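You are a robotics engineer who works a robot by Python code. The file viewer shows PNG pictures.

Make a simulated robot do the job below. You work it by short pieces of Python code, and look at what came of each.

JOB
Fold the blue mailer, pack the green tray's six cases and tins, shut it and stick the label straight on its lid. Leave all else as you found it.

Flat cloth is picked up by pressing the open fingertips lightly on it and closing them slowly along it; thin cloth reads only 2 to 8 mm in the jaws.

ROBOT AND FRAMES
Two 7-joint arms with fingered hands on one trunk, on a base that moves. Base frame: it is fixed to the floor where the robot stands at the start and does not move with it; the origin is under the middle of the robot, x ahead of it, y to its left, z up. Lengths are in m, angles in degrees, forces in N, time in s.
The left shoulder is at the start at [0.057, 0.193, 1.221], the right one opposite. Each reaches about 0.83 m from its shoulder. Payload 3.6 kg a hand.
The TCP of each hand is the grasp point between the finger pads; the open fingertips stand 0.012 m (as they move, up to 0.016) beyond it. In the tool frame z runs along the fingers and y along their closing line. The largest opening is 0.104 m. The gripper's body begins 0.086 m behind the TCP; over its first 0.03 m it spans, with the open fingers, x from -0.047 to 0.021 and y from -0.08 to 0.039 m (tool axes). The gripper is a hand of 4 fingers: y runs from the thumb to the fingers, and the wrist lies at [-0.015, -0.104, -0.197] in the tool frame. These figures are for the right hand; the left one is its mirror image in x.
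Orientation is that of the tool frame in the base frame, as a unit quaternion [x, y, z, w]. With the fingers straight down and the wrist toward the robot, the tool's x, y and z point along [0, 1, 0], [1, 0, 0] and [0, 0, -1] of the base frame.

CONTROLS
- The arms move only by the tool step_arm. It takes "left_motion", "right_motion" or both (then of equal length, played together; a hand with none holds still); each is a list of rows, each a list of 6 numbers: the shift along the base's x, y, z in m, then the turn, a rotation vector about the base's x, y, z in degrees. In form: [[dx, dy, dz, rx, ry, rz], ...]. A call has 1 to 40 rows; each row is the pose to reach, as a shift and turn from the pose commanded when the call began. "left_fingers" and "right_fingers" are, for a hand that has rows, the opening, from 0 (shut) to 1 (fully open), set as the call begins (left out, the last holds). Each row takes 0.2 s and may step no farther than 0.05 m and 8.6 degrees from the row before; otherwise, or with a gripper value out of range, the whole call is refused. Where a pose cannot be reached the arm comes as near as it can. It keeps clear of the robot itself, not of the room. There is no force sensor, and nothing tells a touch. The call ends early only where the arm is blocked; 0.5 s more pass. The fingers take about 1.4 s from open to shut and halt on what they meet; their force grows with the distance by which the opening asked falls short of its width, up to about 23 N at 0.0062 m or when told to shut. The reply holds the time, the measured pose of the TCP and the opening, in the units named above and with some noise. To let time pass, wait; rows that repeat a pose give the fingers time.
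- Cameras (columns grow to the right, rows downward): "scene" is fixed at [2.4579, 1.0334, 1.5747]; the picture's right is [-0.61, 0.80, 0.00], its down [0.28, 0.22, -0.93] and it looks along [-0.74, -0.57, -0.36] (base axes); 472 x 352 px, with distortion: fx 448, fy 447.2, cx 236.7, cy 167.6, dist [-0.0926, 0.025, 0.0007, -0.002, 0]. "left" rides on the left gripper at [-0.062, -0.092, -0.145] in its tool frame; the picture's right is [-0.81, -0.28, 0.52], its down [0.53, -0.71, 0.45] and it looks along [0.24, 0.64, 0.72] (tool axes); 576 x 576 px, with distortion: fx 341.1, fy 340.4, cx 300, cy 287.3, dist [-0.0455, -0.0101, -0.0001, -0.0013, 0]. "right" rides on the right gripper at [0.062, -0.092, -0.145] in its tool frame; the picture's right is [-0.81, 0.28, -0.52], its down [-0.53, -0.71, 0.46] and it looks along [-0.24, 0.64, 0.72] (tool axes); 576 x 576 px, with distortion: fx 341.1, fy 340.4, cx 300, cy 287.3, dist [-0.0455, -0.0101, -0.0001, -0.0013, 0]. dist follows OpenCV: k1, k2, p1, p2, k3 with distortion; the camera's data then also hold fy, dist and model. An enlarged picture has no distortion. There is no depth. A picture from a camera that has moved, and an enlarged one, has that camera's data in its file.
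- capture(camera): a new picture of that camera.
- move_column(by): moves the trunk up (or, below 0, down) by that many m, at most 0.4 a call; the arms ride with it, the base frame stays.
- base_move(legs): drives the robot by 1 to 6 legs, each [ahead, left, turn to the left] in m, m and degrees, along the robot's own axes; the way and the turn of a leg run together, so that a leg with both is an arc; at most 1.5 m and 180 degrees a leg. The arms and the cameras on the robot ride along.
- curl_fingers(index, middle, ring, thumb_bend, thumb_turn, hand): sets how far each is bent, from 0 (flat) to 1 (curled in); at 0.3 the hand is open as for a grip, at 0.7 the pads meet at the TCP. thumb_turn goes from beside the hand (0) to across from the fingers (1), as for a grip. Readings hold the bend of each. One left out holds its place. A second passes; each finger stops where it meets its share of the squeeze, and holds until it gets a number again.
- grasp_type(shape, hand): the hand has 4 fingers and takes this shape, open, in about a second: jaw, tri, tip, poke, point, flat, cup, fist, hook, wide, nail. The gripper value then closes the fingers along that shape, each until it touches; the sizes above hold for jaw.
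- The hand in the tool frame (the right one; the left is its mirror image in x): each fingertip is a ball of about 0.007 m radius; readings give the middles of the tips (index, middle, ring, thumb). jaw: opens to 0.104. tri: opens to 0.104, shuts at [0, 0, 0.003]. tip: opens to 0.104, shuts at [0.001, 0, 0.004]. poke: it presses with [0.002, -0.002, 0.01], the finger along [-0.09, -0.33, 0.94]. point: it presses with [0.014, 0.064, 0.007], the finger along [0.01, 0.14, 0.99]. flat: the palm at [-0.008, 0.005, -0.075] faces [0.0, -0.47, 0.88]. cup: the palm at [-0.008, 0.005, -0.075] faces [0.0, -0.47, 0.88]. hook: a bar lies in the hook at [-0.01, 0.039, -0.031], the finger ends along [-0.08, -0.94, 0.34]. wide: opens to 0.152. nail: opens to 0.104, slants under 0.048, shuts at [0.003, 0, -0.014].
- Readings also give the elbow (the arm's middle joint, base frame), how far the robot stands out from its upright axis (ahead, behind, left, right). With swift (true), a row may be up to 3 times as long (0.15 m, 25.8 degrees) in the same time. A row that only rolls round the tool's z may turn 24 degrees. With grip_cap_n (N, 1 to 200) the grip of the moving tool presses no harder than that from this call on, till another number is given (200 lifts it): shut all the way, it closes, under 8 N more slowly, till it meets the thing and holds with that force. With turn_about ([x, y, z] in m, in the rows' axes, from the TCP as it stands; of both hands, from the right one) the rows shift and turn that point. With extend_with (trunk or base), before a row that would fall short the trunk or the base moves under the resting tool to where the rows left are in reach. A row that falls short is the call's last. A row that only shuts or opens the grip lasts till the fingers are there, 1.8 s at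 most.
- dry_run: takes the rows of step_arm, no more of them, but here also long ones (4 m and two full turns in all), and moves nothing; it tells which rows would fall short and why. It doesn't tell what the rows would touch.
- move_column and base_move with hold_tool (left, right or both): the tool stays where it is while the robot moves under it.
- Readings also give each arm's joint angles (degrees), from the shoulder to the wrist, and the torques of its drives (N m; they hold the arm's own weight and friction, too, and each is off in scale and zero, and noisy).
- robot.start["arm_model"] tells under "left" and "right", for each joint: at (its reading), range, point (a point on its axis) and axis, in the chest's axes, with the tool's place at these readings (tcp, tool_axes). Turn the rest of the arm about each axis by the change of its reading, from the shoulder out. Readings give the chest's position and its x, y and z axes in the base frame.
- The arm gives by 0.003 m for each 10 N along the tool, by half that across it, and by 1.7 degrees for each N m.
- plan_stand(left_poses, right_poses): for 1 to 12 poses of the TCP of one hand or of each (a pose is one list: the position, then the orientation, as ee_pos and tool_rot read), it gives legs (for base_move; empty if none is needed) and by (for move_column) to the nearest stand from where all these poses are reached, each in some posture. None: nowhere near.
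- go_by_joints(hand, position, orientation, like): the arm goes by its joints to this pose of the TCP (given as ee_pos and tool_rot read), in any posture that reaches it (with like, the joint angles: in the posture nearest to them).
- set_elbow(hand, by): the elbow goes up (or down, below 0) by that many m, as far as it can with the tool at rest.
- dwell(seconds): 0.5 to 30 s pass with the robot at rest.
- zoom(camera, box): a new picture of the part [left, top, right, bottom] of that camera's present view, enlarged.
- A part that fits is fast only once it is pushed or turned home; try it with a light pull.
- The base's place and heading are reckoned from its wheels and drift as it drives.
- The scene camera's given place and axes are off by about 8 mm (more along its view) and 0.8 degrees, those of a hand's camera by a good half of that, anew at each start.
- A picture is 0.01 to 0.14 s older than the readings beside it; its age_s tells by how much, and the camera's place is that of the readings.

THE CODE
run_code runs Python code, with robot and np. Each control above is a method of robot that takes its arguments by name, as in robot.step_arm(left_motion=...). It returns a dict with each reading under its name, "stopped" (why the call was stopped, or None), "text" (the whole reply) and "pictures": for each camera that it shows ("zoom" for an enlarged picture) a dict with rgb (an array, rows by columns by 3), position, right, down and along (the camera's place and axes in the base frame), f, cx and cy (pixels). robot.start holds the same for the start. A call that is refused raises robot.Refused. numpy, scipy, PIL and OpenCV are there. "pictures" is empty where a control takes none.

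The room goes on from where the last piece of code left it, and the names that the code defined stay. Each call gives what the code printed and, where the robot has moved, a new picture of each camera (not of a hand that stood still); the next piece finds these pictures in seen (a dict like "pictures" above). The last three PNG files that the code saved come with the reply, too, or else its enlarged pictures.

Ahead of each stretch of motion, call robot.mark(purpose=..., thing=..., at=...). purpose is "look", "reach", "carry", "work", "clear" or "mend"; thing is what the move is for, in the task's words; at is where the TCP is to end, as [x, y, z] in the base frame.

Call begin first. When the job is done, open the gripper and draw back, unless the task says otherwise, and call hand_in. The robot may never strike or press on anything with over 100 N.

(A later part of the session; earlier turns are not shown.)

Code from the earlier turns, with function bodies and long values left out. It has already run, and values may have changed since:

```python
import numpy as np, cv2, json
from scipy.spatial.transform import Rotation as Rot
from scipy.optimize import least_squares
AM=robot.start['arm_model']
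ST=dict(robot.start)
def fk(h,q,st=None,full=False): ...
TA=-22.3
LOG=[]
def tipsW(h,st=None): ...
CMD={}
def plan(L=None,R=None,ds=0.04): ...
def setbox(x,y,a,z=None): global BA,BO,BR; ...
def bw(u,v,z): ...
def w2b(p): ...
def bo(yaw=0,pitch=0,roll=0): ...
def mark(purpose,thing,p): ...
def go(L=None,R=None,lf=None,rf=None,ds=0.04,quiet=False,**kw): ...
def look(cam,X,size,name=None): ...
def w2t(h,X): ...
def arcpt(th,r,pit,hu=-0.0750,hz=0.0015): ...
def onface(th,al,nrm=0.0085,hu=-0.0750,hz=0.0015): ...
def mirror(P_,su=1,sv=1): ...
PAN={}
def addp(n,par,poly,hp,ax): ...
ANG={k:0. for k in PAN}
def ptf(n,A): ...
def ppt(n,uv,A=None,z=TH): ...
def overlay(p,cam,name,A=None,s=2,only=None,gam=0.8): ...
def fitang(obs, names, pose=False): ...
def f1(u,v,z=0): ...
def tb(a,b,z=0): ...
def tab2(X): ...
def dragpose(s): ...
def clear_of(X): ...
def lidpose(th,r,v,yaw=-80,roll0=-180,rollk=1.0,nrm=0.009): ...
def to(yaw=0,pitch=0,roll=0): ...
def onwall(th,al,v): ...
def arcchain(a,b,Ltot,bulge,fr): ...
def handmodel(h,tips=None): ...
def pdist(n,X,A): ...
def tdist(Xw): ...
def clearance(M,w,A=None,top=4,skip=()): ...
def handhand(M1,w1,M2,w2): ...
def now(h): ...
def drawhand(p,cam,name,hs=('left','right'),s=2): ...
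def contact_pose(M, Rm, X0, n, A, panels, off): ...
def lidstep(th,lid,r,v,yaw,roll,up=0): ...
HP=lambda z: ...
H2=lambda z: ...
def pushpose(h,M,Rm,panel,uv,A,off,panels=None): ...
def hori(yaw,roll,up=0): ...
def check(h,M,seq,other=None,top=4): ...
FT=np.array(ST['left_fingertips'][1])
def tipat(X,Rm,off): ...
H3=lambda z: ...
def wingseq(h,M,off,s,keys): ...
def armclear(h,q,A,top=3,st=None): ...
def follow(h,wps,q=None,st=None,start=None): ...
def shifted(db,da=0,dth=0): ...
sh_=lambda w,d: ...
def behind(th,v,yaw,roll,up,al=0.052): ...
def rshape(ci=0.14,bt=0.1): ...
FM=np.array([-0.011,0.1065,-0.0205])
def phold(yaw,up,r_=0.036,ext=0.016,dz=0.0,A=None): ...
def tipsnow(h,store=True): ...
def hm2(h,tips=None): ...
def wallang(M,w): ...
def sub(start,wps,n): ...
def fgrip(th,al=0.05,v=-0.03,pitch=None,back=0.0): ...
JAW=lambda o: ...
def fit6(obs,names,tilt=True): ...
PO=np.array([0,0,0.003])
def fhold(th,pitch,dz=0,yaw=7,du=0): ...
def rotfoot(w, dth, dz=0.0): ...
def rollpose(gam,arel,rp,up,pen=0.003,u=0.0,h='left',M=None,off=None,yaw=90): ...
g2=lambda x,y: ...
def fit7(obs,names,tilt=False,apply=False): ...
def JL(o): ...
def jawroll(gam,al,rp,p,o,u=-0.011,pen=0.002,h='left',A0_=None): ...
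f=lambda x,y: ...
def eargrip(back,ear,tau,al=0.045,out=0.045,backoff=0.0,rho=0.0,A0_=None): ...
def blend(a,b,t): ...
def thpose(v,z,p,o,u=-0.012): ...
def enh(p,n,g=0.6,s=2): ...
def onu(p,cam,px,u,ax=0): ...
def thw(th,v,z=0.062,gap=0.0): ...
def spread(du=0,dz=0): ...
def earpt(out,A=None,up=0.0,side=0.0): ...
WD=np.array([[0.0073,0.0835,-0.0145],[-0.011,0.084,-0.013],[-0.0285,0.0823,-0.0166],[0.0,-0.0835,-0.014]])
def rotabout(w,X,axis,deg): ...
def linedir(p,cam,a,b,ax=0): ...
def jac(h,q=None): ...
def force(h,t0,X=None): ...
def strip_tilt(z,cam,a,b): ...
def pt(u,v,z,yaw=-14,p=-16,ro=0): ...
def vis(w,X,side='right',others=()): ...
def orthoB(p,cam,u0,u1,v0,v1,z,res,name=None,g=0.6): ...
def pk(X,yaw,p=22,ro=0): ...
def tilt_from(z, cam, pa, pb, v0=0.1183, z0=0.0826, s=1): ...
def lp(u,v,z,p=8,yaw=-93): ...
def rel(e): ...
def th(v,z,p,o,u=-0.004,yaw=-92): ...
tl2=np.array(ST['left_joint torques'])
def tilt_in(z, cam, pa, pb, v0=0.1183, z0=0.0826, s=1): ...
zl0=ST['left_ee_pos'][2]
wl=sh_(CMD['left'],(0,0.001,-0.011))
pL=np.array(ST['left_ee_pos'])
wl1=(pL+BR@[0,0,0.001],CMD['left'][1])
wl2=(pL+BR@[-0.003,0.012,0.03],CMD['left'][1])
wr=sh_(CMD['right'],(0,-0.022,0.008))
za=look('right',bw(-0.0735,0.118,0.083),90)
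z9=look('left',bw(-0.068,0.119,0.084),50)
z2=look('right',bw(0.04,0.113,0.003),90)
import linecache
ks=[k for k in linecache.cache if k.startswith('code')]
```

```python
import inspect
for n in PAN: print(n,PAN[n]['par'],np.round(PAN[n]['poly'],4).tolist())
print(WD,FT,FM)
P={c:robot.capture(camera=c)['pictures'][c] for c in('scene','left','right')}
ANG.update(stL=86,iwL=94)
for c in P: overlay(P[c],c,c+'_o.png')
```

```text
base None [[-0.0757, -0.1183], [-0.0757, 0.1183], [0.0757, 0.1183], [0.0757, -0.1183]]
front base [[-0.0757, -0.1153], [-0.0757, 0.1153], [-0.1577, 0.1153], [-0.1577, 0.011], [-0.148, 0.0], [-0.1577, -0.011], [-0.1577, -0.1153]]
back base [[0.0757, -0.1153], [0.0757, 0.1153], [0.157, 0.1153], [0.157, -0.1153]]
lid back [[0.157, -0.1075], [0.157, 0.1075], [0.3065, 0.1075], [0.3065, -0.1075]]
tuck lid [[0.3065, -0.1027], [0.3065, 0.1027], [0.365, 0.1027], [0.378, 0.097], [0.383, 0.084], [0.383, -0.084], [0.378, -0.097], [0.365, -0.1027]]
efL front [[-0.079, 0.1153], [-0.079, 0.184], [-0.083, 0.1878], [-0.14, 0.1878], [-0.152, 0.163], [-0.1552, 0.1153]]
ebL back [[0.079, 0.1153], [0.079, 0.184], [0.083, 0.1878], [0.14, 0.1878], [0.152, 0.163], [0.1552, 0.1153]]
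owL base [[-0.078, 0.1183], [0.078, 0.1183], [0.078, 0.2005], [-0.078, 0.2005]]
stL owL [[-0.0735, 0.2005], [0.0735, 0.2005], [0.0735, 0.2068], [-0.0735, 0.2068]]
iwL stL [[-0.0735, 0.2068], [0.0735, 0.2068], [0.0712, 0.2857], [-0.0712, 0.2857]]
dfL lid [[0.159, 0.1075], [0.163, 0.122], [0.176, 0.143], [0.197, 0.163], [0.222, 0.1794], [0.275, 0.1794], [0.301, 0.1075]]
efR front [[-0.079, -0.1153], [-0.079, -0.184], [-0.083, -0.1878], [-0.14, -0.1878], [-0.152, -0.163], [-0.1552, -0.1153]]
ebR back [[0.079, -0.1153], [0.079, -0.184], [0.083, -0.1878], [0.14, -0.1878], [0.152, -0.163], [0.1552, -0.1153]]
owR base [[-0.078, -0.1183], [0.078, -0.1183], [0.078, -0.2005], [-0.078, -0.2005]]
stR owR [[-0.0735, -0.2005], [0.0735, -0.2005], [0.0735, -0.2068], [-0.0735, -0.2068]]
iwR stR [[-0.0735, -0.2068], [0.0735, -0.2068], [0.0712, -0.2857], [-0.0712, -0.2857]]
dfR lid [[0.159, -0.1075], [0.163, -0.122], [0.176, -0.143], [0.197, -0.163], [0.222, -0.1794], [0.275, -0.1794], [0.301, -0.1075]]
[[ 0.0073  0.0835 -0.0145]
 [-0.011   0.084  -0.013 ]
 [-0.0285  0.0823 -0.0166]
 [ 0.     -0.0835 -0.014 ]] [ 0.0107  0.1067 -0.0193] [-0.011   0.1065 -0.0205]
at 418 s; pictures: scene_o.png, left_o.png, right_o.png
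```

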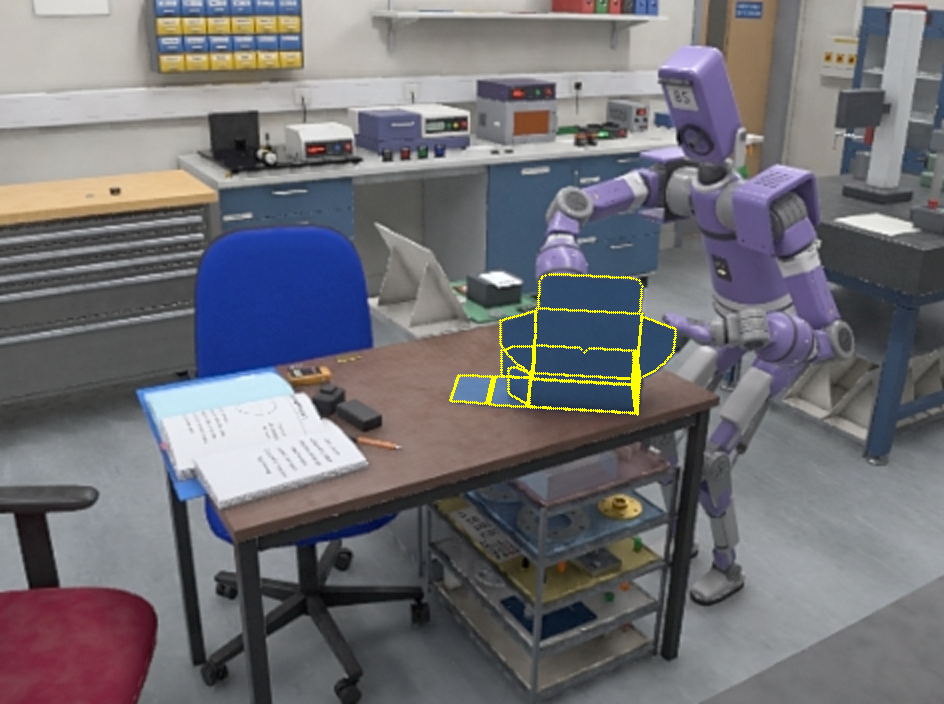

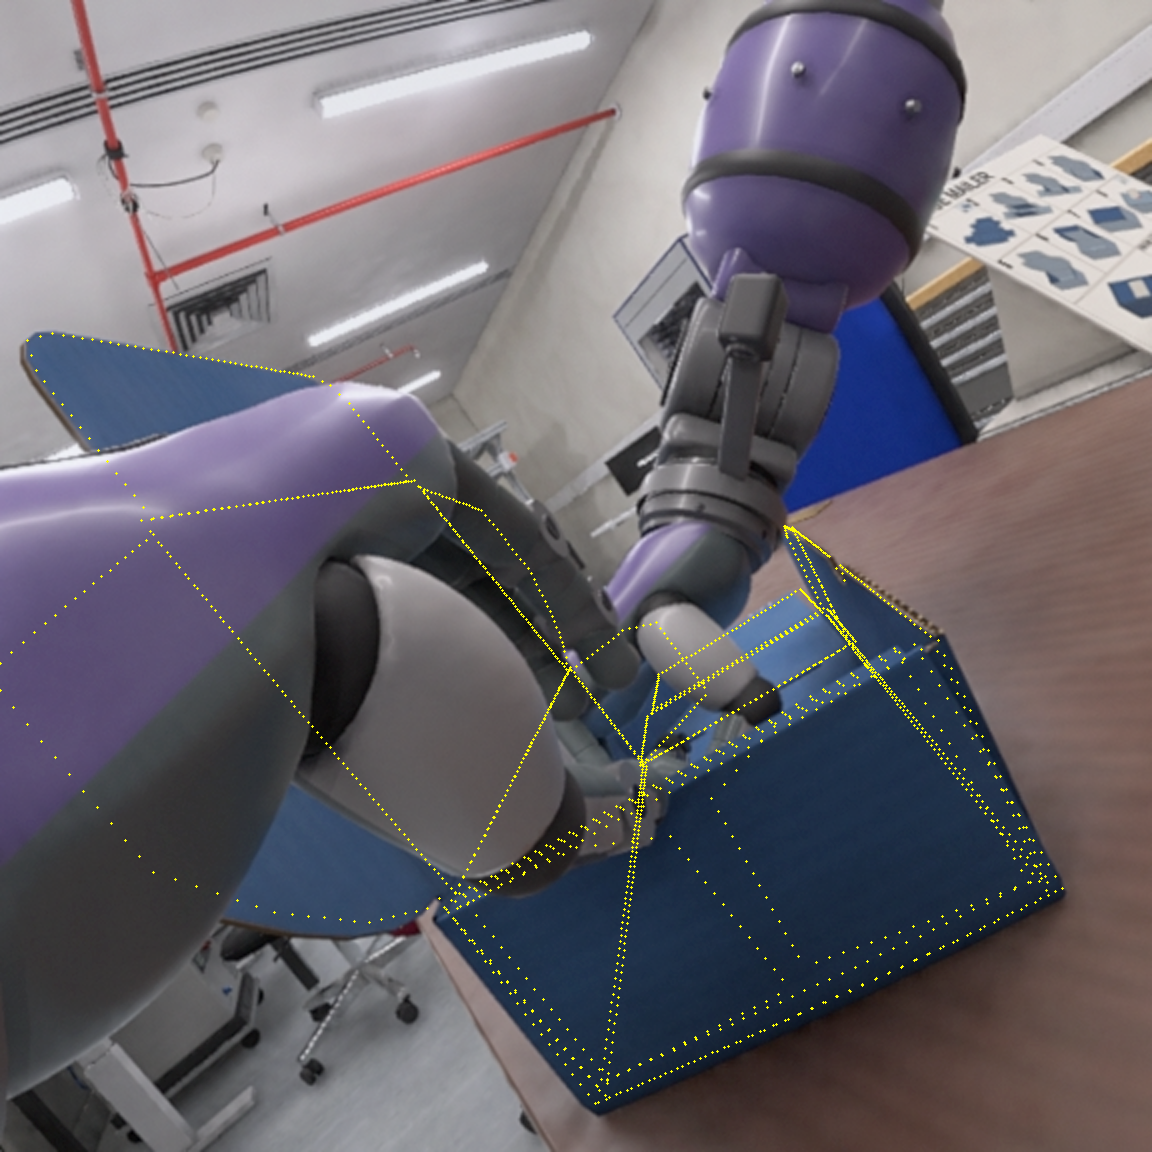

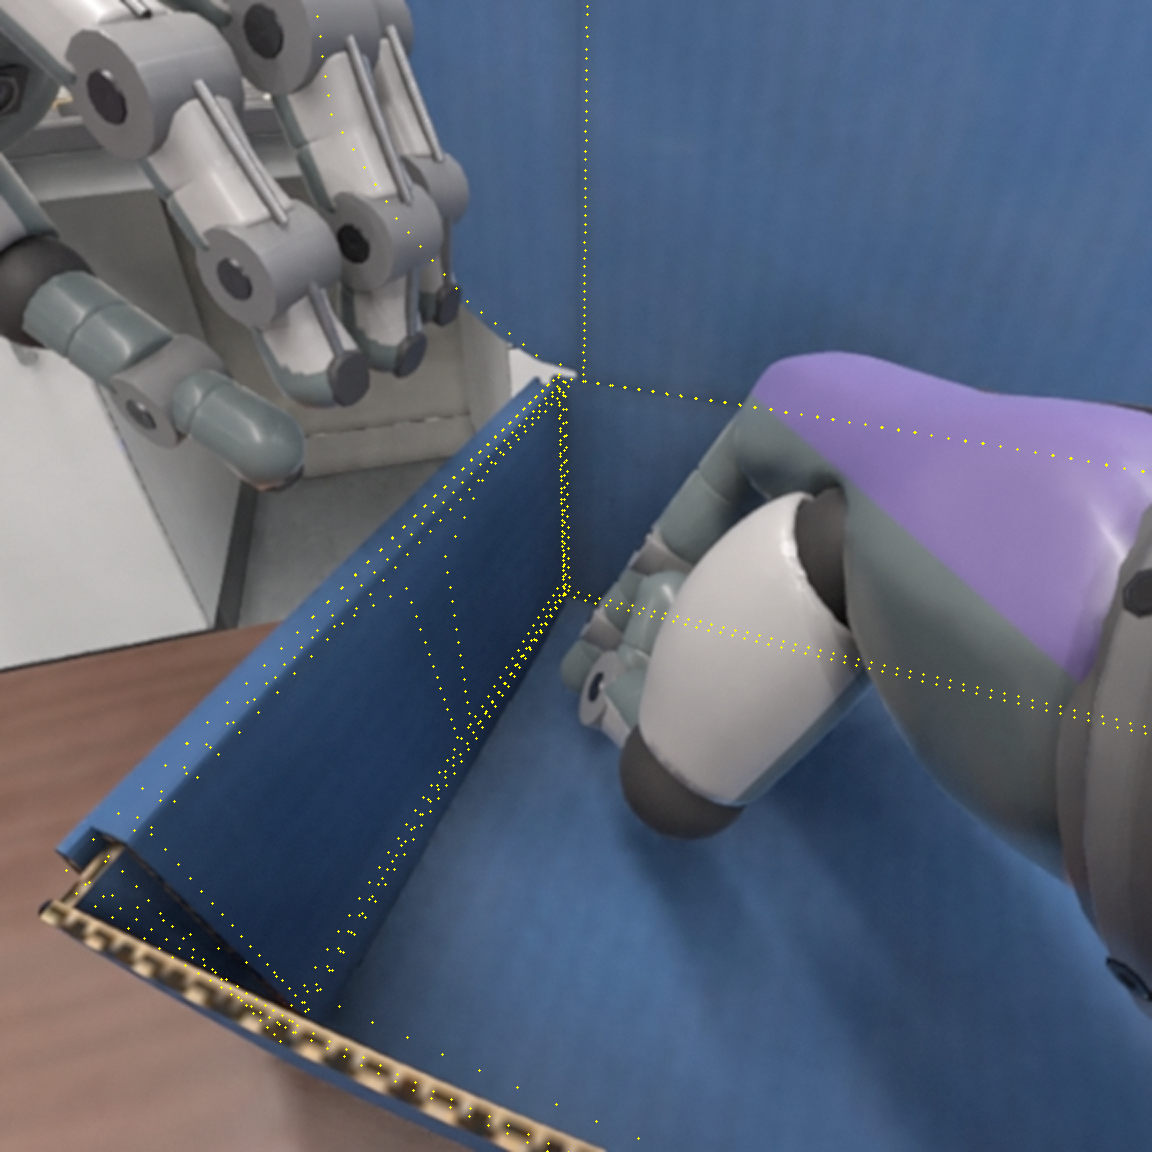

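```python
import linecache
D={}
for r in LOG:
    for h in('left','right'):
        if h+'_bend' in r:
            b=r[h+'_bend']; t=r[h+'_fingertips']
            D.setdefault(h,[]).append((b,t))
print(D['left'][-1])
seenb=set()
for h in D:
    for b,t in D[h]:
        k=(h,round(b[0],2),round(b[3],2),round(b[4],1))
        if k in seenb: continue
        seenb.add(k)
rowsF=sorted({(round(b[1],2),round(t[1][1],4),round(t[1][2],4)) for h in D for b,t in D[h]})
print(rowsF[::max(1,len(rowsF)//45)])
rowsT=sorted({(round(b[3],2),round(b[4],2),round(abs(t[3][0]),3),round(t[3][1],4),round(t[3][2],4)) for h in D for b,t in D[h] if b[4]>0.9})
print(rowsT[::max(1,len(rowsT)//30)])
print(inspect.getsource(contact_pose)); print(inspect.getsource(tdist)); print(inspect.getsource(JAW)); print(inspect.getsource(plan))
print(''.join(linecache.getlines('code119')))
```

```text
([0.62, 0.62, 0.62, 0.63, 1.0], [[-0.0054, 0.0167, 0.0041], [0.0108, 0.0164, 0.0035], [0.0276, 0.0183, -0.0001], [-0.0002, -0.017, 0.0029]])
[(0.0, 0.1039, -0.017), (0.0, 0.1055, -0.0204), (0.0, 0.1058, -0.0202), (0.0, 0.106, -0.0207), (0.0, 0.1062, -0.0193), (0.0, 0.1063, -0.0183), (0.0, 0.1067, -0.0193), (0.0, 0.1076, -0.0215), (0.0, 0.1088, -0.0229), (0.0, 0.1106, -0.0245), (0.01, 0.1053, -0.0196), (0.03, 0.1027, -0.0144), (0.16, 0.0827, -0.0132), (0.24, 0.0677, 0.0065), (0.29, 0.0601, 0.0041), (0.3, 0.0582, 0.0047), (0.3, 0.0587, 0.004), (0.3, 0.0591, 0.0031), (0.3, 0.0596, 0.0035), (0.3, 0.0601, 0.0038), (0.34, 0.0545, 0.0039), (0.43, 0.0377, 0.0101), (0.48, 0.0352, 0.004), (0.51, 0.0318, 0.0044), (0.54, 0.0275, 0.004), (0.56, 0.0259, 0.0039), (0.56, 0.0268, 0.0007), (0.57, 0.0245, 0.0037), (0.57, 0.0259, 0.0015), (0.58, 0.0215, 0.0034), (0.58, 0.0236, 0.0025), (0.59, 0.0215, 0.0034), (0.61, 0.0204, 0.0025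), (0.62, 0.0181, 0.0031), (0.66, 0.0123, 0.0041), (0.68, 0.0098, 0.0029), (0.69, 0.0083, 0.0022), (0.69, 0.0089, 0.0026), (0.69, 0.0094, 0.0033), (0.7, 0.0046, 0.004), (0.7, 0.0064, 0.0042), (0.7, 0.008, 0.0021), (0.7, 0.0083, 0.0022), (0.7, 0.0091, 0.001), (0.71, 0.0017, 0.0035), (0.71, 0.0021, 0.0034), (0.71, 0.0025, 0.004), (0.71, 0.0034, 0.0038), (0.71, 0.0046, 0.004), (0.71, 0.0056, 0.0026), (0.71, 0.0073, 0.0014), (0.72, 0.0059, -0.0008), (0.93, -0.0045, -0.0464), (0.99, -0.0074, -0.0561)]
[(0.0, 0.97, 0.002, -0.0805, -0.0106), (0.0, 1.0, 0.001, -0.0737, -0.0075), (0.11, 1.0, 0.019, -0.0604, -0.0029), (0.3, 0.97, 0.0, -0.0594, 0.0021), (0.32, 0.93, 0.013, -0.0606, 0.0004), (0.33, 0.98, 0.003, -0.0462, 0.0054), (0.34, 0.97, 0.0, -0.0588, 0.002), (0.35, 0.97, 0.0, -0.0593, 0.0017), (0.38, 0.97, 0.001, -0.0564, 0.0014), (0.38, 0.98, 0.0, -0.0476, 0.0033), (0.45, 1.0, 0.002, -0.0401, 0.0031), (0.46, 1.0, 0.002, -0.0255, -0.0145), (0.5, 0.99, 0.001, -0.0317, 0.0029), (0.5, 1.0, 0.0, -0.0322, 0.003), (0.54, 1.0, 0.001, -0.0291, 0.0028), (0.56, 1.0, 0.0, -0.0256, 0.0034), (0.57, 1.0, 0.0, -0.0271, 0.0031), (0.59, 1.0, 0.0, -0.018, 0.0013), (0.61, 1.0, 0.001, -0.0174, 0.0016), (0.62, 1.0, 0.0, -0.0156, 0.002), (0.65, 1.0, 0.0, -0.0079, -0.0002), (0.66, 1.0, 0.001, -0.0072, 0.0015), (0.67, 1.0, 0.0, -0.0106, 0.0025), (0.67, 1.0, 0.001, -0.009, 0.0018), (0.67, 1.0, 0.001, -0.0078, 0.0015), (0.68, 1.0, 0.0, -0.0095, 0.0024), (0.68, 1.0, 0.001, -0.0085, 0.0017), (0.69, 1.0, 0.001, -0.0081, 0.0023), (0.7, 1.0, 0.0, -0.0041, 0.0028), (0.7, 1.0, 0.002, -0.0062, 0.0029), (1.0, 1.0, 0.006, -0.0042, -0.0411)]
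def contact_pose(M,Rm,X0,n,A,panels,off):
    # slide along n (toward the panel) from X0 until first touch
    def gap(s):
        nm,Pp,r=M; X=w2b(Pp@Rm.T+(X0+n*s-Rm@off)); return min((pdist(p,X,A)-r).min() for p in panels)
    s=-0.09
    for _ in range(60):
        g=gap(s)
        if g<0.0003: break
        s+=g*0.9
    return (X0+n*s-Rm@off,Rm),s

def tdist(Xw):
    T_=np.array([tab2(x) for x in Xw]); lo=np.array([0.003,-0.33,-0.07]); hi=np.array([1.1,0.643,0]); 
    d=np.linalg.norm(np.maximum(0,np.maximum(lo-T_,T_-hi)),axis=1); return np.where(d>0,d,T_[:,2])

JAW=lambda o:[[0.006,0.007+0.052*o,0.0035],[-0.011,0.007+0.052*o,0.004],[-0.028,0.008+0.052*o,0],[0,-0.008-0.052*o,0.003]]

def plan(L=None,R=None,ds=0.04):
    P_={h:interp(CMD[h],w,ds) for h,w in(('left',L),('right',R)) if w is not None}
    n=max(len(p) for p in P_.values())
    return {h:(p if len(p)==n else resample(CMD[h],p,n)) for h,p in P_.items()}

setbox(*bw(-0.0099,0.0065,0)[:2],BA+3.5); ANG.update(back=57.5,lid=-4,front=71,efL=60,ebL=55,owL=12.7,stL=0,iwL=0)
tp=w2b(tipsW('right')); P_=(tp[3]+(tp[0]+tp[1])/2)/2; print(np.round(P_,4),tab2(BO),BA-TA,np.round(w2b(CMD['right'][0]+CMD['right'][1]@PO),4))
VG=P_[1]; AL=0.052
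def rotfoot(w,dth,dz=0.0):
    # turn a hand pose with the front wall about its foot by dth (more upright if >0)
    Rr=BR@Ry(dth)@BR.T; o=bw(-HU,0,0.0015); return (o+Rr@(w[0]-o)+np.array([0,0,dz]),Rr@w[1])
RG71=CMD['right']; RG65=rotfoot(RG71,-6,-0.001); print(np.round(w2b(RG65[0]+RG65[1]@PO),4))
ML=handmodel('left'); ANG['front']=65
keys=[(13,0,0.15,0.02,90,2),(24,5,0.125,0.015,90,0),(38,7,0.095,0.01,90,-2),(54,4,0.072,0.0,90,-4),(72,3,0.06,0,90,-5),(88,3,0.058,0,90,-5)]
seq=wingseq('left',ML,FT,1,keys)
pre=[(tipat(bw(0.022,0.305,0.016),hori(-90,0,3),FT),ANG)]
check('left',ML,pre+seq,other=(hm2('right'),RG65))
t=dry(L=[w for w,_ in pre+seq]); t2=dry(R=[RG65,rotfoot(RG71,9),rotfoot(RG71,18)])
at 418 s; pictures: none, as the robot has not moved
```

```python
FB=np.array([[0,0.1065,-0.0205],[0.16,0.0827,-0.013],[0.3,0.059,0.0035],[0.5,0.033,0.004],[0.7,0.007,0.004],[0.72,0.004,0.002]])
def curlT(h,i,m,r_,th_=-0.0594):
    s=1 if h=='right' else -1; o=[]
    for b,x,dz in((i,0.006,0),(m,-0.011,0),(r_,-0.028,-0.0035)):
        o.append([s*x,np.interp(b,FB[:,0],FB[:,1]),np.interp(b,FB[:,0],FB[:,2])+dz])
    return np.array(o+[[0,th_,0.002]])
FLATR=np.array([[0.0107,0.1067,-0.0193],[-0.011,0.1065,-0.0205],[-0.033,0.104,-0.023],[0.042,0.0,-0.04]])
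for r in LOG:
    if 'left_bend' in r and r['left_bend'][4]<0.2 and r['left_bend'][0]<0.05: fl=r['left_fingertips']
print(fl); FLATR=np.array(fl)*[-1,1,1]
BOX0=(BO.copy(),BA)
ANG.update(front=83.5,back=85.5,lid=0,efL=90,ebL=90,owL=90.5)
TH_=np.array([0,-0.0594,0.002])
def sets():
    Lw=[tipat(bw(0.0,0.03,0.16),bo(-82,22),TH_),tipat(bw(0.0,-0.07,0.02),bo(-80,22),TH_),tipat(bw(-0.011,-0.052,0.0097),bo(-90,22),TH_),
        tipat(bw(-0.005,0.0,0.01),bo(-90,8),JL(0)[1]),tipat(bw(-0.005,-0.10,0.02),bo(-90,25),JL(0)[1])]
    MF=handmodel('right',FLATR)
    keys=[(13,0,0.15,-0.04,60,2),(24,5,0.125,-0.03,65,0),(38,7,0.095,-0.02,70,-2),(54,4,0.072,-0.01,75,-4),(72,3,0.06,0,80,-5),(88,3,0.058,0,80,-5)]
    Rw=[(bw(-0.08,-0.03,0.055),bo(0,10)),tipat(bw(-0.097,-0.165,0.04),bo(20,45),PO),tipat(bw(-0.04,-0.12,0.04),bo(50,45),PO)]
    Rw+=[w for w,_ in wingseq('right',MF,FLATR[1],-1,keys)]
    Rw+=[jawroll(*k,h='right')[0] for k in[(85,26,.044,23,1),(90,72,.045,28,1),(90,130,.048,14,.36)]]
    Rw+=[tipat(bw(0,-0.1135,0.093),bo(90,43),np.array(JAW(0.33))[1])]
    return Lw,Rw
for a0,b0,ph in[(0.11,0.38,-20),(0.11,0.45,-20),(0.13,0.40,-35),(0.15,0.42,-45)]:
    setbox(*tb(a0,b0)[:2],TA+ph); Lw,Rw=sets(); print(a0,b0,ph,'wing corner',np.round(tab2(bw(-0.071,-0.286,0)),3),'box corner',np.round(tab2(bw(-0.076,-0.118,0)),3))
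    for h,W in(('left',Lw),('right',Rw)):
        for w,(q,e,an) in zip(W,follow(h,W)):
            P_=fk(h,q,None,full=True)[2]
            print('  ',h[0],np.round(q).astype(int).tolist(),round(e,1),round(an,1),'wrist',np.round(tab2(P_[5]),2).tolist(),'elbow',np.round(tab2(P_[3]),2).tolist())
setbox(*BOX0[0][:2],BOX0[1])
```

```text
[[-0.0113, 0.0948, -0.0227], [0.0188, 0.1073, -0.0225], [0.0331, 0.097, -0.0241], [-0.0402, 0.0571, -0.0466]]
0.11 0.38 -20 wing corner [-0.055  0.136  0.   ] box corner [-0.002  0.295  0.   ]
   l [67, 23, -27, 117, -88, 89, 142] 0.0 0.0 wrist [0.16, 0.52, 0.33] elbow [-0.01, 0.67, 0.15]
   l [52, 15, -41, 110, -108, 74, 131] 0.0 0.0 wrist [0.12, 0.43, 0.19] elbow [-0.07, 0.62, 0.1]
   l [54, 17, -41, 107, -100, 80, 121] 0.0 0.0 wrist [0.14, 0.44, 0.18] elbow [-0.07, 0.63, 0.1]
   l [57, 28, -39, 108, -100, 87, 119] 0.0 0.0 wrist [0.16, 0.51, 0.19] elbow [-0.06, 0.69, 0.13]
   l [51, 19, -39, 104, -96, 79, 115] 0.0 0.0 wrist [0.14, 0.46, 0.16] elbow [-0.08, 0.64, 0.1]
   r [121, -11, -123, 133, 58, -113, 170] 2.3 0.5 wrist [-0.11, 0.41, 0.23] elbow [0.11, 0.26, 0.36]
   r [130, -21, -145, 142, 45, -113, 170] 114.8 23.8 wrist [-0.12, 0.33, 0.2] elbow [0.09, 0.3, 0.39]
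   r [89, 53, -145, 138, -76, -85, 112] 0.0 0.0 wrist [-0.15, 0.16, 0.11] elbow [-0.03, -0.07, 0.25]
   r [77, 86, -145, 116, -113, -61, 146] 0.0 0.0 wrist [-0.23, -0.03, 0.07] elbow [-0.17, -0.14, 0.33]
   r [81, 95, -137, 125, -120, -43, 151] 0.0 0.0 wrist [-0.19, -0.02, 0.1] elbow [-0.21, -0.14, 0.36]
   r [84, 96, -132, 130, -120, -31, 154] 0.0 0.0 wrist [-0.15, -0.0, 0.12] elbow [-0.21, -0.14, 0.37]
   r [87, 94, -127, 131, -121, -21, 157] 0.0 0.0 wrist [-0.11, 0.01, 0.13] elbow [-0.19, -0.14, 0.36]
   r [38, 91, -71, 130, -131, -15, 170] 0.2 0.1 wrist [-0.07, 0.02, 0.13] elbow [-0.17, -0.14, 0.35]
   r [39, 89, -70, 131, -124, -12, 163] 0.0 0.0 wrist [-0.07, 0.03, 0.14] elbow [-0.17, -0.14, 0.34]
   r [-6, 125, -15, 141, -107, -26, 170] 0.0 0.0 wrist [-0.0, 0.05, 0.25] elbow [-0.06, -0.09, 0.49]
   r [-26, 121, 4, 137, -98, -26, 158] 0.0 0.0 wrist [0.0, 0.08, 0.21] elbow [-0.03, -0.09, 0.44]
   r [-28, 145, 10, 139, -58, -30, 138] 0.0 0.0 wrist [0.03, 0.14, 0.23] elbow [0.05, -0.0, 0.48]
   r [-39, 127, 2, 129, -108, -54, 162] 0.0 0.0 wrist [-0.0, 0.05, 0.15] elbow [-0.0, -0.08, 0.41]
0.11 0.45 -20 wing corner [-0.055  0.206  0.   ] box corner [-0.002  0.365  0.   ]
   l [63, 33, -19, 117, -79, 92, 136] 0.0 0.0 wrist [0.16, 0.59, 0.33] elbow [-0.04, 0.72, 0.16]
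   l [48, 24, -34, 114, -100, 77, 126] 0.0 0.0 wrist [0.12, 0.5, 0.19] elbow [-0.1, 0.67, 0.1]
   l [50, 26, -34, 110, -93, 84, 116] 0.0 0.0 wrist [0.14, 0.51, 0.18] elbow [-0.09, 0.68, 0.11]
   l [53, 36, -31, 108, -94, 90, 111] 0.0 0.0 wrist [0.16, 0.58, 0.19] elbow [-0.09, 0.73, 0.14]
   l [47, 27, -32, 107, -89, 83, 110] 0.0 0.0 wrist [0.14, 0.53, 0.16] elbow [-0.1, 0.68, 0.11]
   r [119, -20, -118, 119, 61, -113, 164] 0.0 0.0 wrist [-0.11, 0.48, 0.23] elbow [0.09, 0.31, 0.35]
   r [128, -21, -145, 140, 38, -113, 170] 98.4 21.5 wrist [-0.12, 0.34, 0.19] elbow [0.09, 0.3, 0.38]
   r [90, 31, -145, 136, -62, -101, 107] 0.0 0.0 wrist [-0.15, 0.23, 0.11] elbow [0.03, 0.03, 0.21]
   r [73, 75, -145, 124, -99, -64, 129] 0.0 0.0 wrist [-0.23, 0.04, 0.07] elbow [-0.14, -0.13, 0.29]
   r [82, 83, -143, 133, -97, -48, 126] 0.0 0.0 wrist [-0.19, 0.05, 0.1] elbow [-0.16, -0.14, 0.32]
   r [87, 83, -139, 137, -88, -36, 120] 0.0 0.0 wrist [-0.15, 0.07, 0.12] elbow [-0.15, -0.14, 0.32]
   r [93, 80, -137, 137, -77, -28, 114] 0.0 0.0 wrist [-0.11, 0.08, 0.13] elbow [-0.13, -0.13, 0.32]
   r [99, 77, -135, 136, -71, -20, 112] 0.0 0.0 wrist [-0.07, 0.09, 0.13] elbow [-0.11, -0.13, 0.32]
   r [101, 74, -136, 137, -62, -23, 105] 0.0 0.0 wrist [-0.07, 0.1, 0.14] elbow [-0.09, -0.12, 0.32]
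   r [138, 72, -145, 142, -4, -4, 67] 13.8 1.9 wrist [0.01, 0.12, 0.24] elbow [-0.07, -0.12, 0.38]
   r [120, 65, -133, 140, -38, -15, 97] 0.0 0.0 wrist [0.0, 0.15, 0.21] elbow [-0.03, -0.1, 0.35]
   r [135, 40, -143, 139, -13, -28, 95] 0.0 0.0 wrist [0.03, 0.21, 0.23] elbow [0.06, -0.01, 0.41]
   r [106, 67, -129, 133, -105, -24, 153] 0.0 0.0 wrist [-0.0, 0.12, 0.15] elbow [-0.05, -0.11, 0.32]
0.13 0.4 -35 wing corner [-0.092  0.206  0.   ] box corner [0.    0.347 0.   ]
   l [73, 21, -29, 104, -78, 99, 128] 0.0 0.0 wrist [0.21, 0.52, 0.33] elbow [0.01, 0.66, 0.17]
   l [56, 17, -40, 104, -96, 85, 118] 0.0 0.0 wrist [0.15, 0.44, 0.19] elbow [-0.05, 0.63, 0.11]
   l [59, 18, -41, 100, -90, 92, 109] 0.0 0.0 wrist [0.17, 0.45, 0.18] elbow [-0.04, 0.63, 0.11]
   l [65, 26, -40, 95, -94, 97, 103] 0.0 0.0 wrist [0.21, 0.51, 0.19] elbow [-0.03, 0.68, 0.14]
   l [57, 19, -40, 96, -87, 92, 104] 0.0 0.0 wrist [0.18, 0.47, 0.16] elbow [-0.05, 0.64, 0.11]
   r [120, -16, -117, 115, 69, -113, 170] 3.3 0.7 wrist [-0.07, 0.49, 0.23] elbow [0.1, 0.28, 0.35]
   r [126, -21, -139, 132, 55, -113, 170] 107.5 23.2 wrist [-0.11, 0.38, 0.18] elbow [0.09, 0.3, 0.38]
   r [133, -21, -145, 142, 30, -113, 167] 79.7 16.5 wrist [-0.11, 0.33, 0.2] elbow [0.09, 0.3, 0.41]
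   r [110, -21, -145, 142, 36, -113, 157] 176.9 30.3 wrist [-0.19, 0.33, 0.18] elbow [0.08, 0.3, 0.29]
   r [65, 70, -145, 134, -89, -78, 114] 0.0 0.0 wrist [-0.26, 0.09, 0.1] elbow [-0.14, -0.12, 0.26]
   r [74, 74, -144, 139, -83, -65, 111] 0.0 0.0 wrist [-0.22, 0.1, 0.12] elbow [-0.13, -0.12, 0.28]
   r [82, 76, -142, 141, -75, -54, 108] 0.0 0.0 wrist [-0.18, 0.1, 0.13] elbow [-0.13, -0.13, 0.3]
   r [89, 78, -140, 141, -69, -42, 106] 0.0 0.0 wrist [-0.14, 0.1, 0.13] elbow [-0.13, -0.13, 0.31]
   r [90, 75, -139, 142, -63, -44, 103] 0.0 0.0 wrist [-0.13, 0.11, 0.14] elbow [-0.11, -0.12, 0.3]
   r [130, 84, -145, 142, -40, -7, 98] 43.5 5.8 wrist [-0.02, 0.08, 0.21] elbow [-0.13, -0.14, 0.36]
   r [122, 68, -145, 142, -54, -29, 112] 21.0 2.5 wrist [-0.03, 0.13, 0.19] elbow [-0.05, -0.11, 0.35]
   r [132, 46, -145, 142, -14, -39, 98] 13.9 1.3 wrist [0.0, 0.19, 0.22] elbow [0.04, -0.04, 0.39]
   r [111, 70, -145, 140, -85, -41, 129] 0.0 0.0 wrist [-0.06, 0.12, 0.15] elbow [-0.07, -0.11, 0.33]
0.15 0.42 -45 wing corner [-0.102  0.268  0.   ] box corner [0.013 0.39  0.   ]
   l [78, 20, -30, 93, -73, 108, 118] 0.0 0.0 wrist [0.25, 0.53, 0.33] elbow [0.03, 0.65, 0.19]
   l [60, 17, -39, 99, -89, 94, 110] 0.0 0.0 wrist [0.18, 0.46, 0.19] elbow [-0.04, 0.63, 0.12]
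   l [62, 18, -41, 94, -86, 102, 101] 0.0 0.0 wrist [0.2, 0.46, 0.18] elbow [-0.03, 0.64, 0.13]
   l [71, 23, -42, 84, -93, 105, 91] 0.0 0.0 wrist [0.25, 0.52, 0.19] elbow [-0.0, 0.66, 0.16]
   l [62, 19, -40, 88, -84, 103, 96] 0.0 0.0 wrist [0.21, 0.48, 0.16] elbow [-0.03, 0.64, 0.13]
   r [119, -20, -115, 101, 74, -113, 169] 0.0 0.0 wrist [-0.04, 0.54, 0.23] elbow [0.09, 0.31, 0.35]
   r [125, -21, -133, 124, 63, -113, 170] 104.5 22.8 wrist [-0.1, 0.43, 0.19] elbow [0.09, 0.31, 0.37]
   r [130, -21, -145, 136, 33, -113, 169] 60.4 14.6 wrist [-0.1, 0.35, 0.18] elbow [0.09, 0.3, 0.39]
   r [110, -21, -145, 142, 37, -113, 165] 130.3 26.9 wrist [-0.19, 0.33, 0.18] elbow [0.08, 0.3, 0.29]
   r [112, -21, -145, 142, 32, -113, 160] 120.1 22.3 wrist [-0.18, 0.33, 0.18] elbow [0.08, 0.3, 0.3]
   r [114, -21, -145, 142, 28, -113, 155] 110.3 18.3 wrist [-0.17, 0.33, 0.18] elbow [0.08, 0.3, 0.31]
   r [77, 48, -145, 142, -63, -89, 101] 3.1 0.4 wrist [-0.21, 0.18, 0.12] elbow [-0.05, -0.05, 0.2]
   r [85, 53, -145, 142, -59, -78, 102] 7.3 0.8 wrist [-0.17, 0.17, 0.12] elbow [-0.04, -0.07, 0.23]
   r [87, 49, -144, 142, -55, -79, 102] 8.8 0.9 wrist [-0.16, 0.18, 0.13] elbow [-0.02, -0.05, 0.23]
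   r [119, 63, -145, 142, -47, -39, 112] 69.7 7.7 wrist [-0.04, 0.14, 0.18] elbow [-0.03, -0.1, 0.34]
   r [115, 48, -145, 142, -45, -58, 112] 36.8 3.4 wrist [-0.05, 0.18, 0.17] elbow [0.03, -0.05, 0.33]
   r [132, 27, -145, 142, -9, -59, 115] 16.8 1.0 wrist [-0.01, 0.24, 0.22] elbow [0.09, 0.05, 0.4]
   r [104, 52, -145, 142, -67, -67, 113] 5.1 0.6 wrist [-0.09, 0.17, 0.15] elbow [0.0, -0.06, 0.29]
at 418 s; pictures: none, as the robot has not moved
```

```python
def shiftst(da,db,dz=0):
    s={k:v for k,v in ST.items()}; 
    return s
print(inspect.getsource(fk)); print({k:v for k,v in ST.items() if k.startswith('chest') or k.startswith('robot') or k.startswith('stands') or k.startswith('trunk')})
for ra,rb,ph in[(-0.38,0.25,-20),(-0.38,0.20,-20),(-0.42,0.28,-20),(-0.36,0.22,-15)]:
    setbox(*tb(0.11+(-0.27-ra),0.38+(0.36-rb))[:2],TA+ph); Lw,Rw=sets(); print(ra,rb,ph)
    for h,W in(('left',Lw),('right',Rw)):
        for w,(q,e,an) in zip(W,follow(h,W)):
            P_=fk(h,q,None,full=True)[2]; d=np.array([ra+0.27,rb-0.36,0])
            print('  ',h[0],np.round(q).astype(int).tolist(),round(e,1),round(an,1),'wrist',np.round(tab2(P_[5])+d,2).tolist(),'elbow',np.round(tab2(P_[3])+d,2).tolist())
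setbox(*BOX0[0][:2],BOX0[1])
```

```text
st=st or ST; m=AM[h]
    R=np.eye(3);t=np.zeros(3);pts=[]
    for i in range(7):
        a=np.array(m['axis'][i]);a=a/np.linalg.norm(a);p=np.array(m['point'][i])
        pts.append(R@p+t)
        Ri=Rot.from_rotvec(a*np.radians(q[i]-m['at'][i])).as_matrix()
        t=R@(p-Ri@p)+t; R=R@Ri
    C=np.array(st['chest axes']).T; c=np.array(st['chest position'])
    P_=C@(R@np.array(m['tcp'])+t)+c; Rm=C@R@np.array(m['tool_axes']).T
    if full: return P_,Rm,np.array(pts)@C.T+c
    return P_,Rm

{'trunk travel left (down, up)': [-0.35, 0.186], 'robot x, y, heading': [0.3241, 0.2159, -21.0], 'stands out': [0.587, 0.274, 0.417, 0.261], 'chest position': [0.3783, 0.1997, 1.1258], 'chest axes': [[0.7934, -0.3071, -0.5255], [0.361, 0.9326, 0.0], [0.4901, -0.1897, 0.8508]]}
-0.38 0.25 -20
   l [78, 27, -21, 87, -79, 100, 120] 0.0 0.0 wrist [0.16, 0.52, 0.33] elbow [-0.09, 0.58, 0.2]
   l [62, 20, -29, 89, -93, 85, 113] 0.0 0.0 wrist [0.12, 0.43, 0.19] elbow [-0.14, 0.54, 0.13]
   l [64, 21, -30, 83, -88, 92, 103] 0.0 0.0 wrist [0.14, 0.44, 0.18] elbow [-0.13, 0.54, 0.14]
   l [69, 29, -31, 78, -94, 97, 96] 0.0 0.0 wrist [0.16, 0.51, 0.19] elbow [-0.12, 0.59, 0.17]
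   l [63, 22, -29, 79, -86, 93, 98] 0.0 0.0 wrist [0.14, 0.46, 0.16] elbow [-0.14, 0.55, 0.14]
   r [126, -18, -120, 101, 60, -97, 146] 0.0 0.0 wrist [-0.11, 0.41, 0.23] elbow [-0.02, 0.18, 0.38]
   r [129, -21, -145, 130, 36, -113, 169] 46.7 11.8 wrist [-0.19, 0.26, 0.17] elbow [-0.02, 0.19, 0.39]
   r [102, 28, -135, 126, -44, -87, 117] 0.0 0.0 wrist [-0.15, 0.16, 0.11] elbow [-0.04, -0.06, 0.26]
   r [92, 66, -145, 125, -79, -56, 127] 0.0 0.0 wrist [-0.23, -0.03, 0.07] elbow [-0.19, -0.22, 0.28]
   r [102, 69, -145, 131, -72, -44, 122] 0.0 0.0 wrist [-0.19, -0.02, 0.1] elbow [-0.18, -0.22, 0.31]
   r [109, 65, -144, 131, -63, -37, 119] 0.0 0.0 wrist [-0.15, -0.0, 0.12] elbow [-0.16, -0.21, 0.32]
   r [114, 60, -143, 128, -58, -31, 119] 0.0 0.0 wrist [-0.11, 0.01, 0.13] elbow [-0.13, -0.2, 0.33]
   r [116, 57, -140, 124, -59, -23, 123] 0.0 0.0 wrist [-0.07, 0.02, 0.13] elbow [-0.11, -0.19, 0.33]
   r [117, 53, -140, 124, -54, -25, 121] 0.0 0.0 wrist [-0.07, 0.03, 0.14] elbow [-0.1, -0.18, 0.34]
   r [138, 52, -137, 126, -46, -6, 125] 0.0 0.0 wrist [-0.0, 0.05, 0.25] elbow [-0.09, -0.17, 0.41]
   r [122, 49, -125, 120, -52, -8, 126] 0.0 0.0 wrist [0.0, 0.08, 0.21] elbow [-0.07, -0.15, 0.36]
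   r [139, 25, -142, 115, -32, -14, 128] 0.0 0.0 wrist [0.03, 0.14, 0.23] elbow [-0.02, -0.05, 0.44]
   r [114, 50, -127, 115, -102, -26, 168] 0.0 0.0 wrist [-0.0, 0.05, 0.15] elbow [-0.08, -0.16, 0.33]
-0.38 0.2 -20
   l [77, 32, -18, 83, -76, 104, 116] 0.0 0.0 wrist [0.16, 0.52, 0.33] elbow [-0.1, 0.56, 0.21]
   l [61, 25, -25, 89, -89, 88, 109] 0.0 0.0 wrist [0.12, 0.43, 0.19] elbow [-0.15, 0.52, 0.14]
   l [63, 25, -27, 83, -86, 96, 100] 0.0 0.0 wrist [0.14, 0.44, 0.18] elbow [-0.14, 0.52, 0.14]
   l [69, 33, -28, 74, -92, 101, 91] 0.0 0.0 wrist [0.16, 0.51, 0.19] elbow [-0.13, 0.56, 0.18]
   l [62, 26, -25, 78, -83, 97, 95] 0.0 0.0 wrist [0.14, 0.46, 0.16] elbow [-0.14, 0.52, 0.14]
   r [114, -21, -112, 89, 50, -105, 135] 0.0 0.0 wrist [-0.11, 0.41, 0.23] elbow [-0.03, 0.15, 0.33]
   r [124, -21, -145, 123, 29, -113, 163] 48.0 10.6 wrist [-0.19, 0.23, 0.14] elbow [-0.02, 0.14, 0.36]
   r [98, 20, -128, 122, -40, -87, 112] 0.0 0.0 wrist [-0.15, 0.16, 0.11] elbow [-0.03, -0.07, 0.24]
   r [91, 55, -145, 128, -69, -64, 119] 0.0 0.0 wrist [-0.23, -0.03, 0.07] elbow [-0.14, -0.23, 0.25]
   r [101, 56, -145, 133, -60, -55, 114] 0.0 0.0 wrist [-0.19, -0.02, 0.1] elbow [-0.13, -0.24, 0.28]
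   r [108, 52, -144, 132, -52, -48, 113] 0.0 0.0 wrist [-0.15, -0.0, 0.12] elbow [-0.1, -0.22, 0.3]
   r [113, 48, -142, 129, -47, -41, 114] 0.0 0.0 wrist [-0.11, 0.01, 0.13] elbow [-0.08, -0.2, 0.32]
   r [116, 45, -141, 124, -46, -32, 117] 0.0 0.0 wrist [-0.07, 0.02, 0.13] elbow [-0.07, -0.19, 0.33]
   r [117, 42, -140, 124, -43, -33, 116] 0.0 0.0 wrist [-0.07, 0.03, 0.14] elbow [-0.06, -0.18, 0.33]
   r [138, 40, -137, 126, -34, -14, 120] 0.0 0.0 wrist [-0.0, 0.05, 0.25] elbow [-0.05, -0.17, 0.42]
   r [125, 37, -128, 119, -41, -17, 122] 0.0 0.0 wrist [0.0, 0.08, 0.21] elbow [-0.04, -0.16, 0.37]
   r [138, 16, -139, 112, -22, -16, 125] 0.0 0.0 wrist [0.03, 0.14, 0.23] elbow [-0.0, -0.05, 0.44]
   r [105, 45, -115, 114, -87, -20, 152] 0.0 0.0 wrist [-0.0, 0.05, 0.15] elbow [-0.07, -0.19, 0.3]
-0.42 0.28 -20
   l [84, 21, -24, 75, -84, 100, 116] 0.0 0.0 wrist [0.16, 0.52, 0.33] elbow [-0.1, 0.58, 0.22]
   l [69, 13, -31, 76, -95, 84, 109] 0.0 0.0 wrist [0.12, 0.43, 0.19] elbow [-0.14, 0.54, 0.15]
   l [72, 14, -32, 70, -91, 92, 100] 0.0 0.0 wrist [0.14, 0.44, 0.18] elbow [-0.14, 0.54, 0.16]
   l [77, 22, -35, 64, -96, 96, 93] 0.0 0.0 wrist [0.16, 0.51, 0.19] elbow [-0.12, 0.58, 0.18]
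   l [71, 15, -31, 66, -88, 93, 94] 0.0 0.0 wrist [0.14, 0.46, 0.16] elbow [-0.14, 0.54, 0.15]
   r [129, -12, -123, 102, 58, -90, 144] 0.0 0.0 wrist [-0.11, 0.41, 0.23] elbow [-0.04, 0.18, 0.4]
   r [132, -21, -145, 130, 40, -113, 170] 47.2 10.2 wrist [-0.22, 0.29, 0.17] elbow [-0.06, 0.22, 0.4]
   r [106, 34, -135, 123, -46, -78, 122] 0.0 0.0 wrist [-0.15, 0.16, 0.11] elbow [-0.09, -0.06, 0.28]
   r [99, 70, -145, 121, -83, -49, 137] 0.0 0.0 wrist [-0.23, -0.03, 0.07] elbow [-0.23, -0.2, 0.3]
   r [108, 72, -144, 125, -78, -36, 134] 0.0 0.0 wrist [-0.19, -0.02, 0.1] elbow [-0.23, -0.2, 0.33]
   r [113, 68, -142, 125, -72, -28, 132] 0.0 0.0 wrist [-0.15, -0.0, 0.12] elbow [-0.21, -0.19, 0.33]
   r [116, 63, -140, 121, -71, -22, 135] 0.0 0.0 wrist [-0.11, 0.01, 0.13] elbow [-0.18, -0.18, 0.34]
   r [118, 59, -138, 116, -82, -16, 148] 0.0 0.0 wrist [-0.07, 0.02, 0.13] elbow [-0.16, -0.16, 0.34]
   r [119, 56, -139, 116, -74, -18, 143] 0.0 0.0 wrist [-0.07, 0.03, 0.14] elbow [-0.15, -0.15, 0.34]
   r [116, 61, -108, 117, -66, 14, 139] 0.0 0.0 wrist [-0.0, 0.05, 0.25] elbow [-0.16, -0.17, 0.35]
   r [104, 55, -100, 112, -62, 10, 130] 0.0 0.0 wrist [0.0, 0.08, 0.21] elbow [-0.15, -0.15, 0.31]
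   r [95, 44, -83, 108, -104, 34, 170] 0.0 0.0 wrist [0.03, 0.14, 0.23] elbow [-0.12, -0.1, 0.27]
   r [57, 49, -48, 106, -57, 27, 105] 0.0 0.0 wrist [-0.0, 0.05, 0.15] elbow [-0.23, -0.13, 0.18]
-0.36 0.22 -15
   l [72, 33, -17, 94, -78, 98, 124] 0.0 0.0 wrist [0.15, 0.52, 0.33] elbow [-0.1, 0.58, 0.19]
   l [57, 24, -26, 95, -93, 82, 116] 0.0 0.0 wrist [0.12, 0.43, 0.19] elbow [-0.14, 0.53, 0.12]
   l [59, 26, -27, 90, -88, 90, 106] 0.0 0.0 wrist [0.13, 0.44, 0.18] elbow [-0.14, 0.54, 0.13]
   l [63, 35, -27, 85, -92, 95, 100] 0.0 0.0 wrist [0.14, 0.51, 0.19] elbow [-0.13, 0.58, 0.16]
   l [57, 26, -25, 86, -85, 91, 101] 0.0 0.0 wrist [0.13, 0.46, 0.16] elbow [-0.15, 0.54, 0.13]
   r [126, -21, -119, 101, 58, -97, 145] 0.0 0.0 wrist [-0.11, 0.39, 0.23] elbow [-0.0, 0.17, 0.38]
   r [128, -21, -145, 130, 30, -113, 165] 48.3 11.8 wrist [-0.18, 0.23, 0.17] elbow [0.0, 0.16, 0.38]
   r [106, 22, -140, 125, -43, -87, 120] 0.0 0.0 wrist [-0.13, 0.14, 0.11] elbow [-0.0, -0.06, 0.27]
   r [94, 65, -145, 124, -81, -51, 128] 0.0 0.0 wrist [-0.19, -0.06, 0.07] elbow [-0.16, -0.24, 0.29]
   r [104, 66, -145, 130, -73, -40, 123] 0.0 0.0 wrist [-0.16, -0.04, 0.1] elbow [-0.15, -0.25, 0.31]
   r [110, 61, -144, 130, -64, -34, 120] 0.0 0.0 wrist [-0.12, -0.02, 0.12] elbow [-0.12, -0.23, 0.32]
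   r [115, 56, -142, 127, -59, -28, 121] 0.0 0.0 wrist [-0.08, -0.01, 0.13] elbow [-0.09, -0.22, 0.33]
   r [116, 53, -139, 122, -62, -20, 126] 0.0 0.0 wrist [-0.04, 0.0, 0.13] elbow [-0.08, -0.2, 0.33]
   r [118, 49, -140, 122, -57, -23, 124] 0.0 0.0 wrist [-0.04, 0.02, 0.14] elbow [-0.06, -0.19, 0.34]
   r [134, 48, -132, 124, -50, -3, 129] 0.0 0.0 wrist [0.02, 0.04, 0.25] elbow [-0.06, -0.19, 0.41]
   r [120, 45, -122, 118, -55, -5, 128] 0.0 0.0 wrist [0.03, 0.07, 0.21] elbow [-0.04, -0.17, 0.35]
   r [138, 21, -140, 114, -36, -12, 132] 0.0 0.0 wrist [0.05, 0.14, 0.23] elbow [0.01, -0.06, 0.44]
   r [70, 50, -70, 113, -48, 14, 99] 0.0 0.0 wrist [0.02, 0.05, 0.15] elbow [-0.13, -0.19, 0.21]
at 418 s; pictures: none, as the robot has not moved
```

```python
print(ST['right_joint angles'],ST['left_joint angles'],AM['right']['at'],AM['right']['range'],AM['left']['range'])
def iks(h,w,n=14,seed=0,st=None):
    rg=np.array(AM[h]['range']); rs=np.random.RandomState(seed); out=[]
    mid=rg.mean(1); hw=(rg[:,1]-rg[:,0])/2
    for _ in range(n):
        q0=mid+hw*rs.uniform(-.8,.8,7)
        def f(q):
            p,R=fk(h,q,st); return np.r_[(p-w[0])*1000,Rot.from_matrix(R@w[1].T).as_rotvec()*300,((q-mid)/hw)**3*0.5]
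        s=least_squares(f,q0,bounds=(rg[:,0]+2,rg[:,1]-2),max_nfev=60)
        if np.linalg.norm(s.fun[:6])<1 and not any(np.abs(s.x-o).max()<25 for o in out): out.append(s.x)
    return sorted(out,key=lambda q:np.abs((q-mid)/hw).max())
ra,rb,ph=-0.38,0.22,-20
setbox(*tb(0.11+(-0.27-ra),0.38+(0.36-rb))[:2],TA+ph); Lw,Rw=sets(); d=np.array([ra+0.27,rb-0.36,0])
for i in(0,1,2,3,6,9,11,12):
    print(i,[(np.round(q).astype(int).tolist(),np.round(tab2(fk('right',q,None,full=True)[2][3])+d,2).tolist()) for q in iks('right',Rw[i],8)][:3])
setbox(*BOX0[0][:2],BOX0[1])
print('now',[(np.round(q).astype(int).tolist(),np.round(tab2(fk('right',q,None,full=True)[2][3]),2).tolist()) for q in iks('right',(bw(-0.08,-0.03,0.055),bo(0,10)),10)])
```

```text
[118.2, 2.3, -131.0, 66.1, 17.5, 24.7, 113.6] [11.9, 23.1, 18.1, 128.5, -97.3, 49.5, 131.4] [28.04, 10.54, -11.18, 142.95, 2.97, -109.4, 16.05] [[-66.0, 170.0], [-23.0, 147.0], [-147.0, 147.0], [2.0, 144.0], [-164.0, 164.0], [-115.0, 115.0], [-172.0, 172.0]] [[-66.0, 170.0], [-23.0, 147.0], [-147.0, 147.0], [2.0, 144.0], [-164.0, 164.0], [-115.0, 115.0], [-172.0, 172.0]]
0 [([116, -18, -113, 94, -130, 105, -43], [-0.02, 0.16, 0.33]), ([49, -21, -62, 94, -43, -110, 66], [-0.21, 0.17, 0.11])]
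1 [([3, 5, -53, 121, -92, -51, 72], [-0.44, 0.02, 0.09]), ([31, 18, -78, 121, -77, -83, 75], [-0.3, -0.04, 0.07])]
2 [([49, 35, -76, 124, -52, -51, 79], [-0.21, -0.12, 0.12]), ([17, 16, -40, 124, -32, -25, 33], [-0.36, -0.04, 0.07]), ([10, 6, -31, 124, -10, -20, 4], [-0.39, 0.01, 0.08])]
3 [([31, 70, -74, 127, -78, -34, 112], [-0.29, -0.25, 0.24]), ([-11, 47, -19, 127, -29, -3, 48], [-0.43, -0.2, 0.2]), ([-16, 11, 6, 127, 78, -38, -77], [-0.51, -0.04, 0.15])]
6 [([52, 63, -70, 129, 1, -19, 43], [-0.23, -0.24, 0.22]), ([36, 59, -51, 129, 23, -21, 16], [-0.26, -0.22, 0.2]), ([20, 47, -30, 129, 45, -30, -15], [-0.32, -0.19, 0.15])]
9 [([61, 46, -44, 126, 67, -48, -13], [-0.17, -0.18, 0.18]), ([40, 9, -9, 126, 56, -87, -35], [-0.23, -0.01, 0.07]), ([117, 54, -112, 126, -134, 13, -151], [-0.09, -0.2, 0.35])]
11 [([75, 33, -63, 113, 56, -51, -2], [-0.1, -0.11, 0.18]), ([50, 10, -29, 114, 45, -79, -26], [-0.18, -0.01, 0.09]), ([114, 35, -109, 113, -133, 23, -147], [-0.03, -0.12, 0.33])]
12 [([76, 51, -78, 115, -34, 4, 87], [-0.14, -0.19, 0.22]), ([41, 31, -31, 115, 85, -38, -52], [-0.23, -0.12, 0.11]), ([31, 6, -8, 115, 73, -66, -59], [-0.27, 0.0, 0.06])]
now [([93, 35, -80, 105, 49, -44, 22], [0.05, 0.02, 0.25]), ([53, 2, -21, 105, 31, -81, -22], [-0.05, 0.17, 0.09]), ([126, 29, -122, 105, 36, -22, 63], [0.09, 0.04, 0.38]), ([109, 35, -100, 105, -132, 34, -143], [0.07, 0.02, 0.31])]
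at 418 s; pictures: none, as the robot has not moved
```

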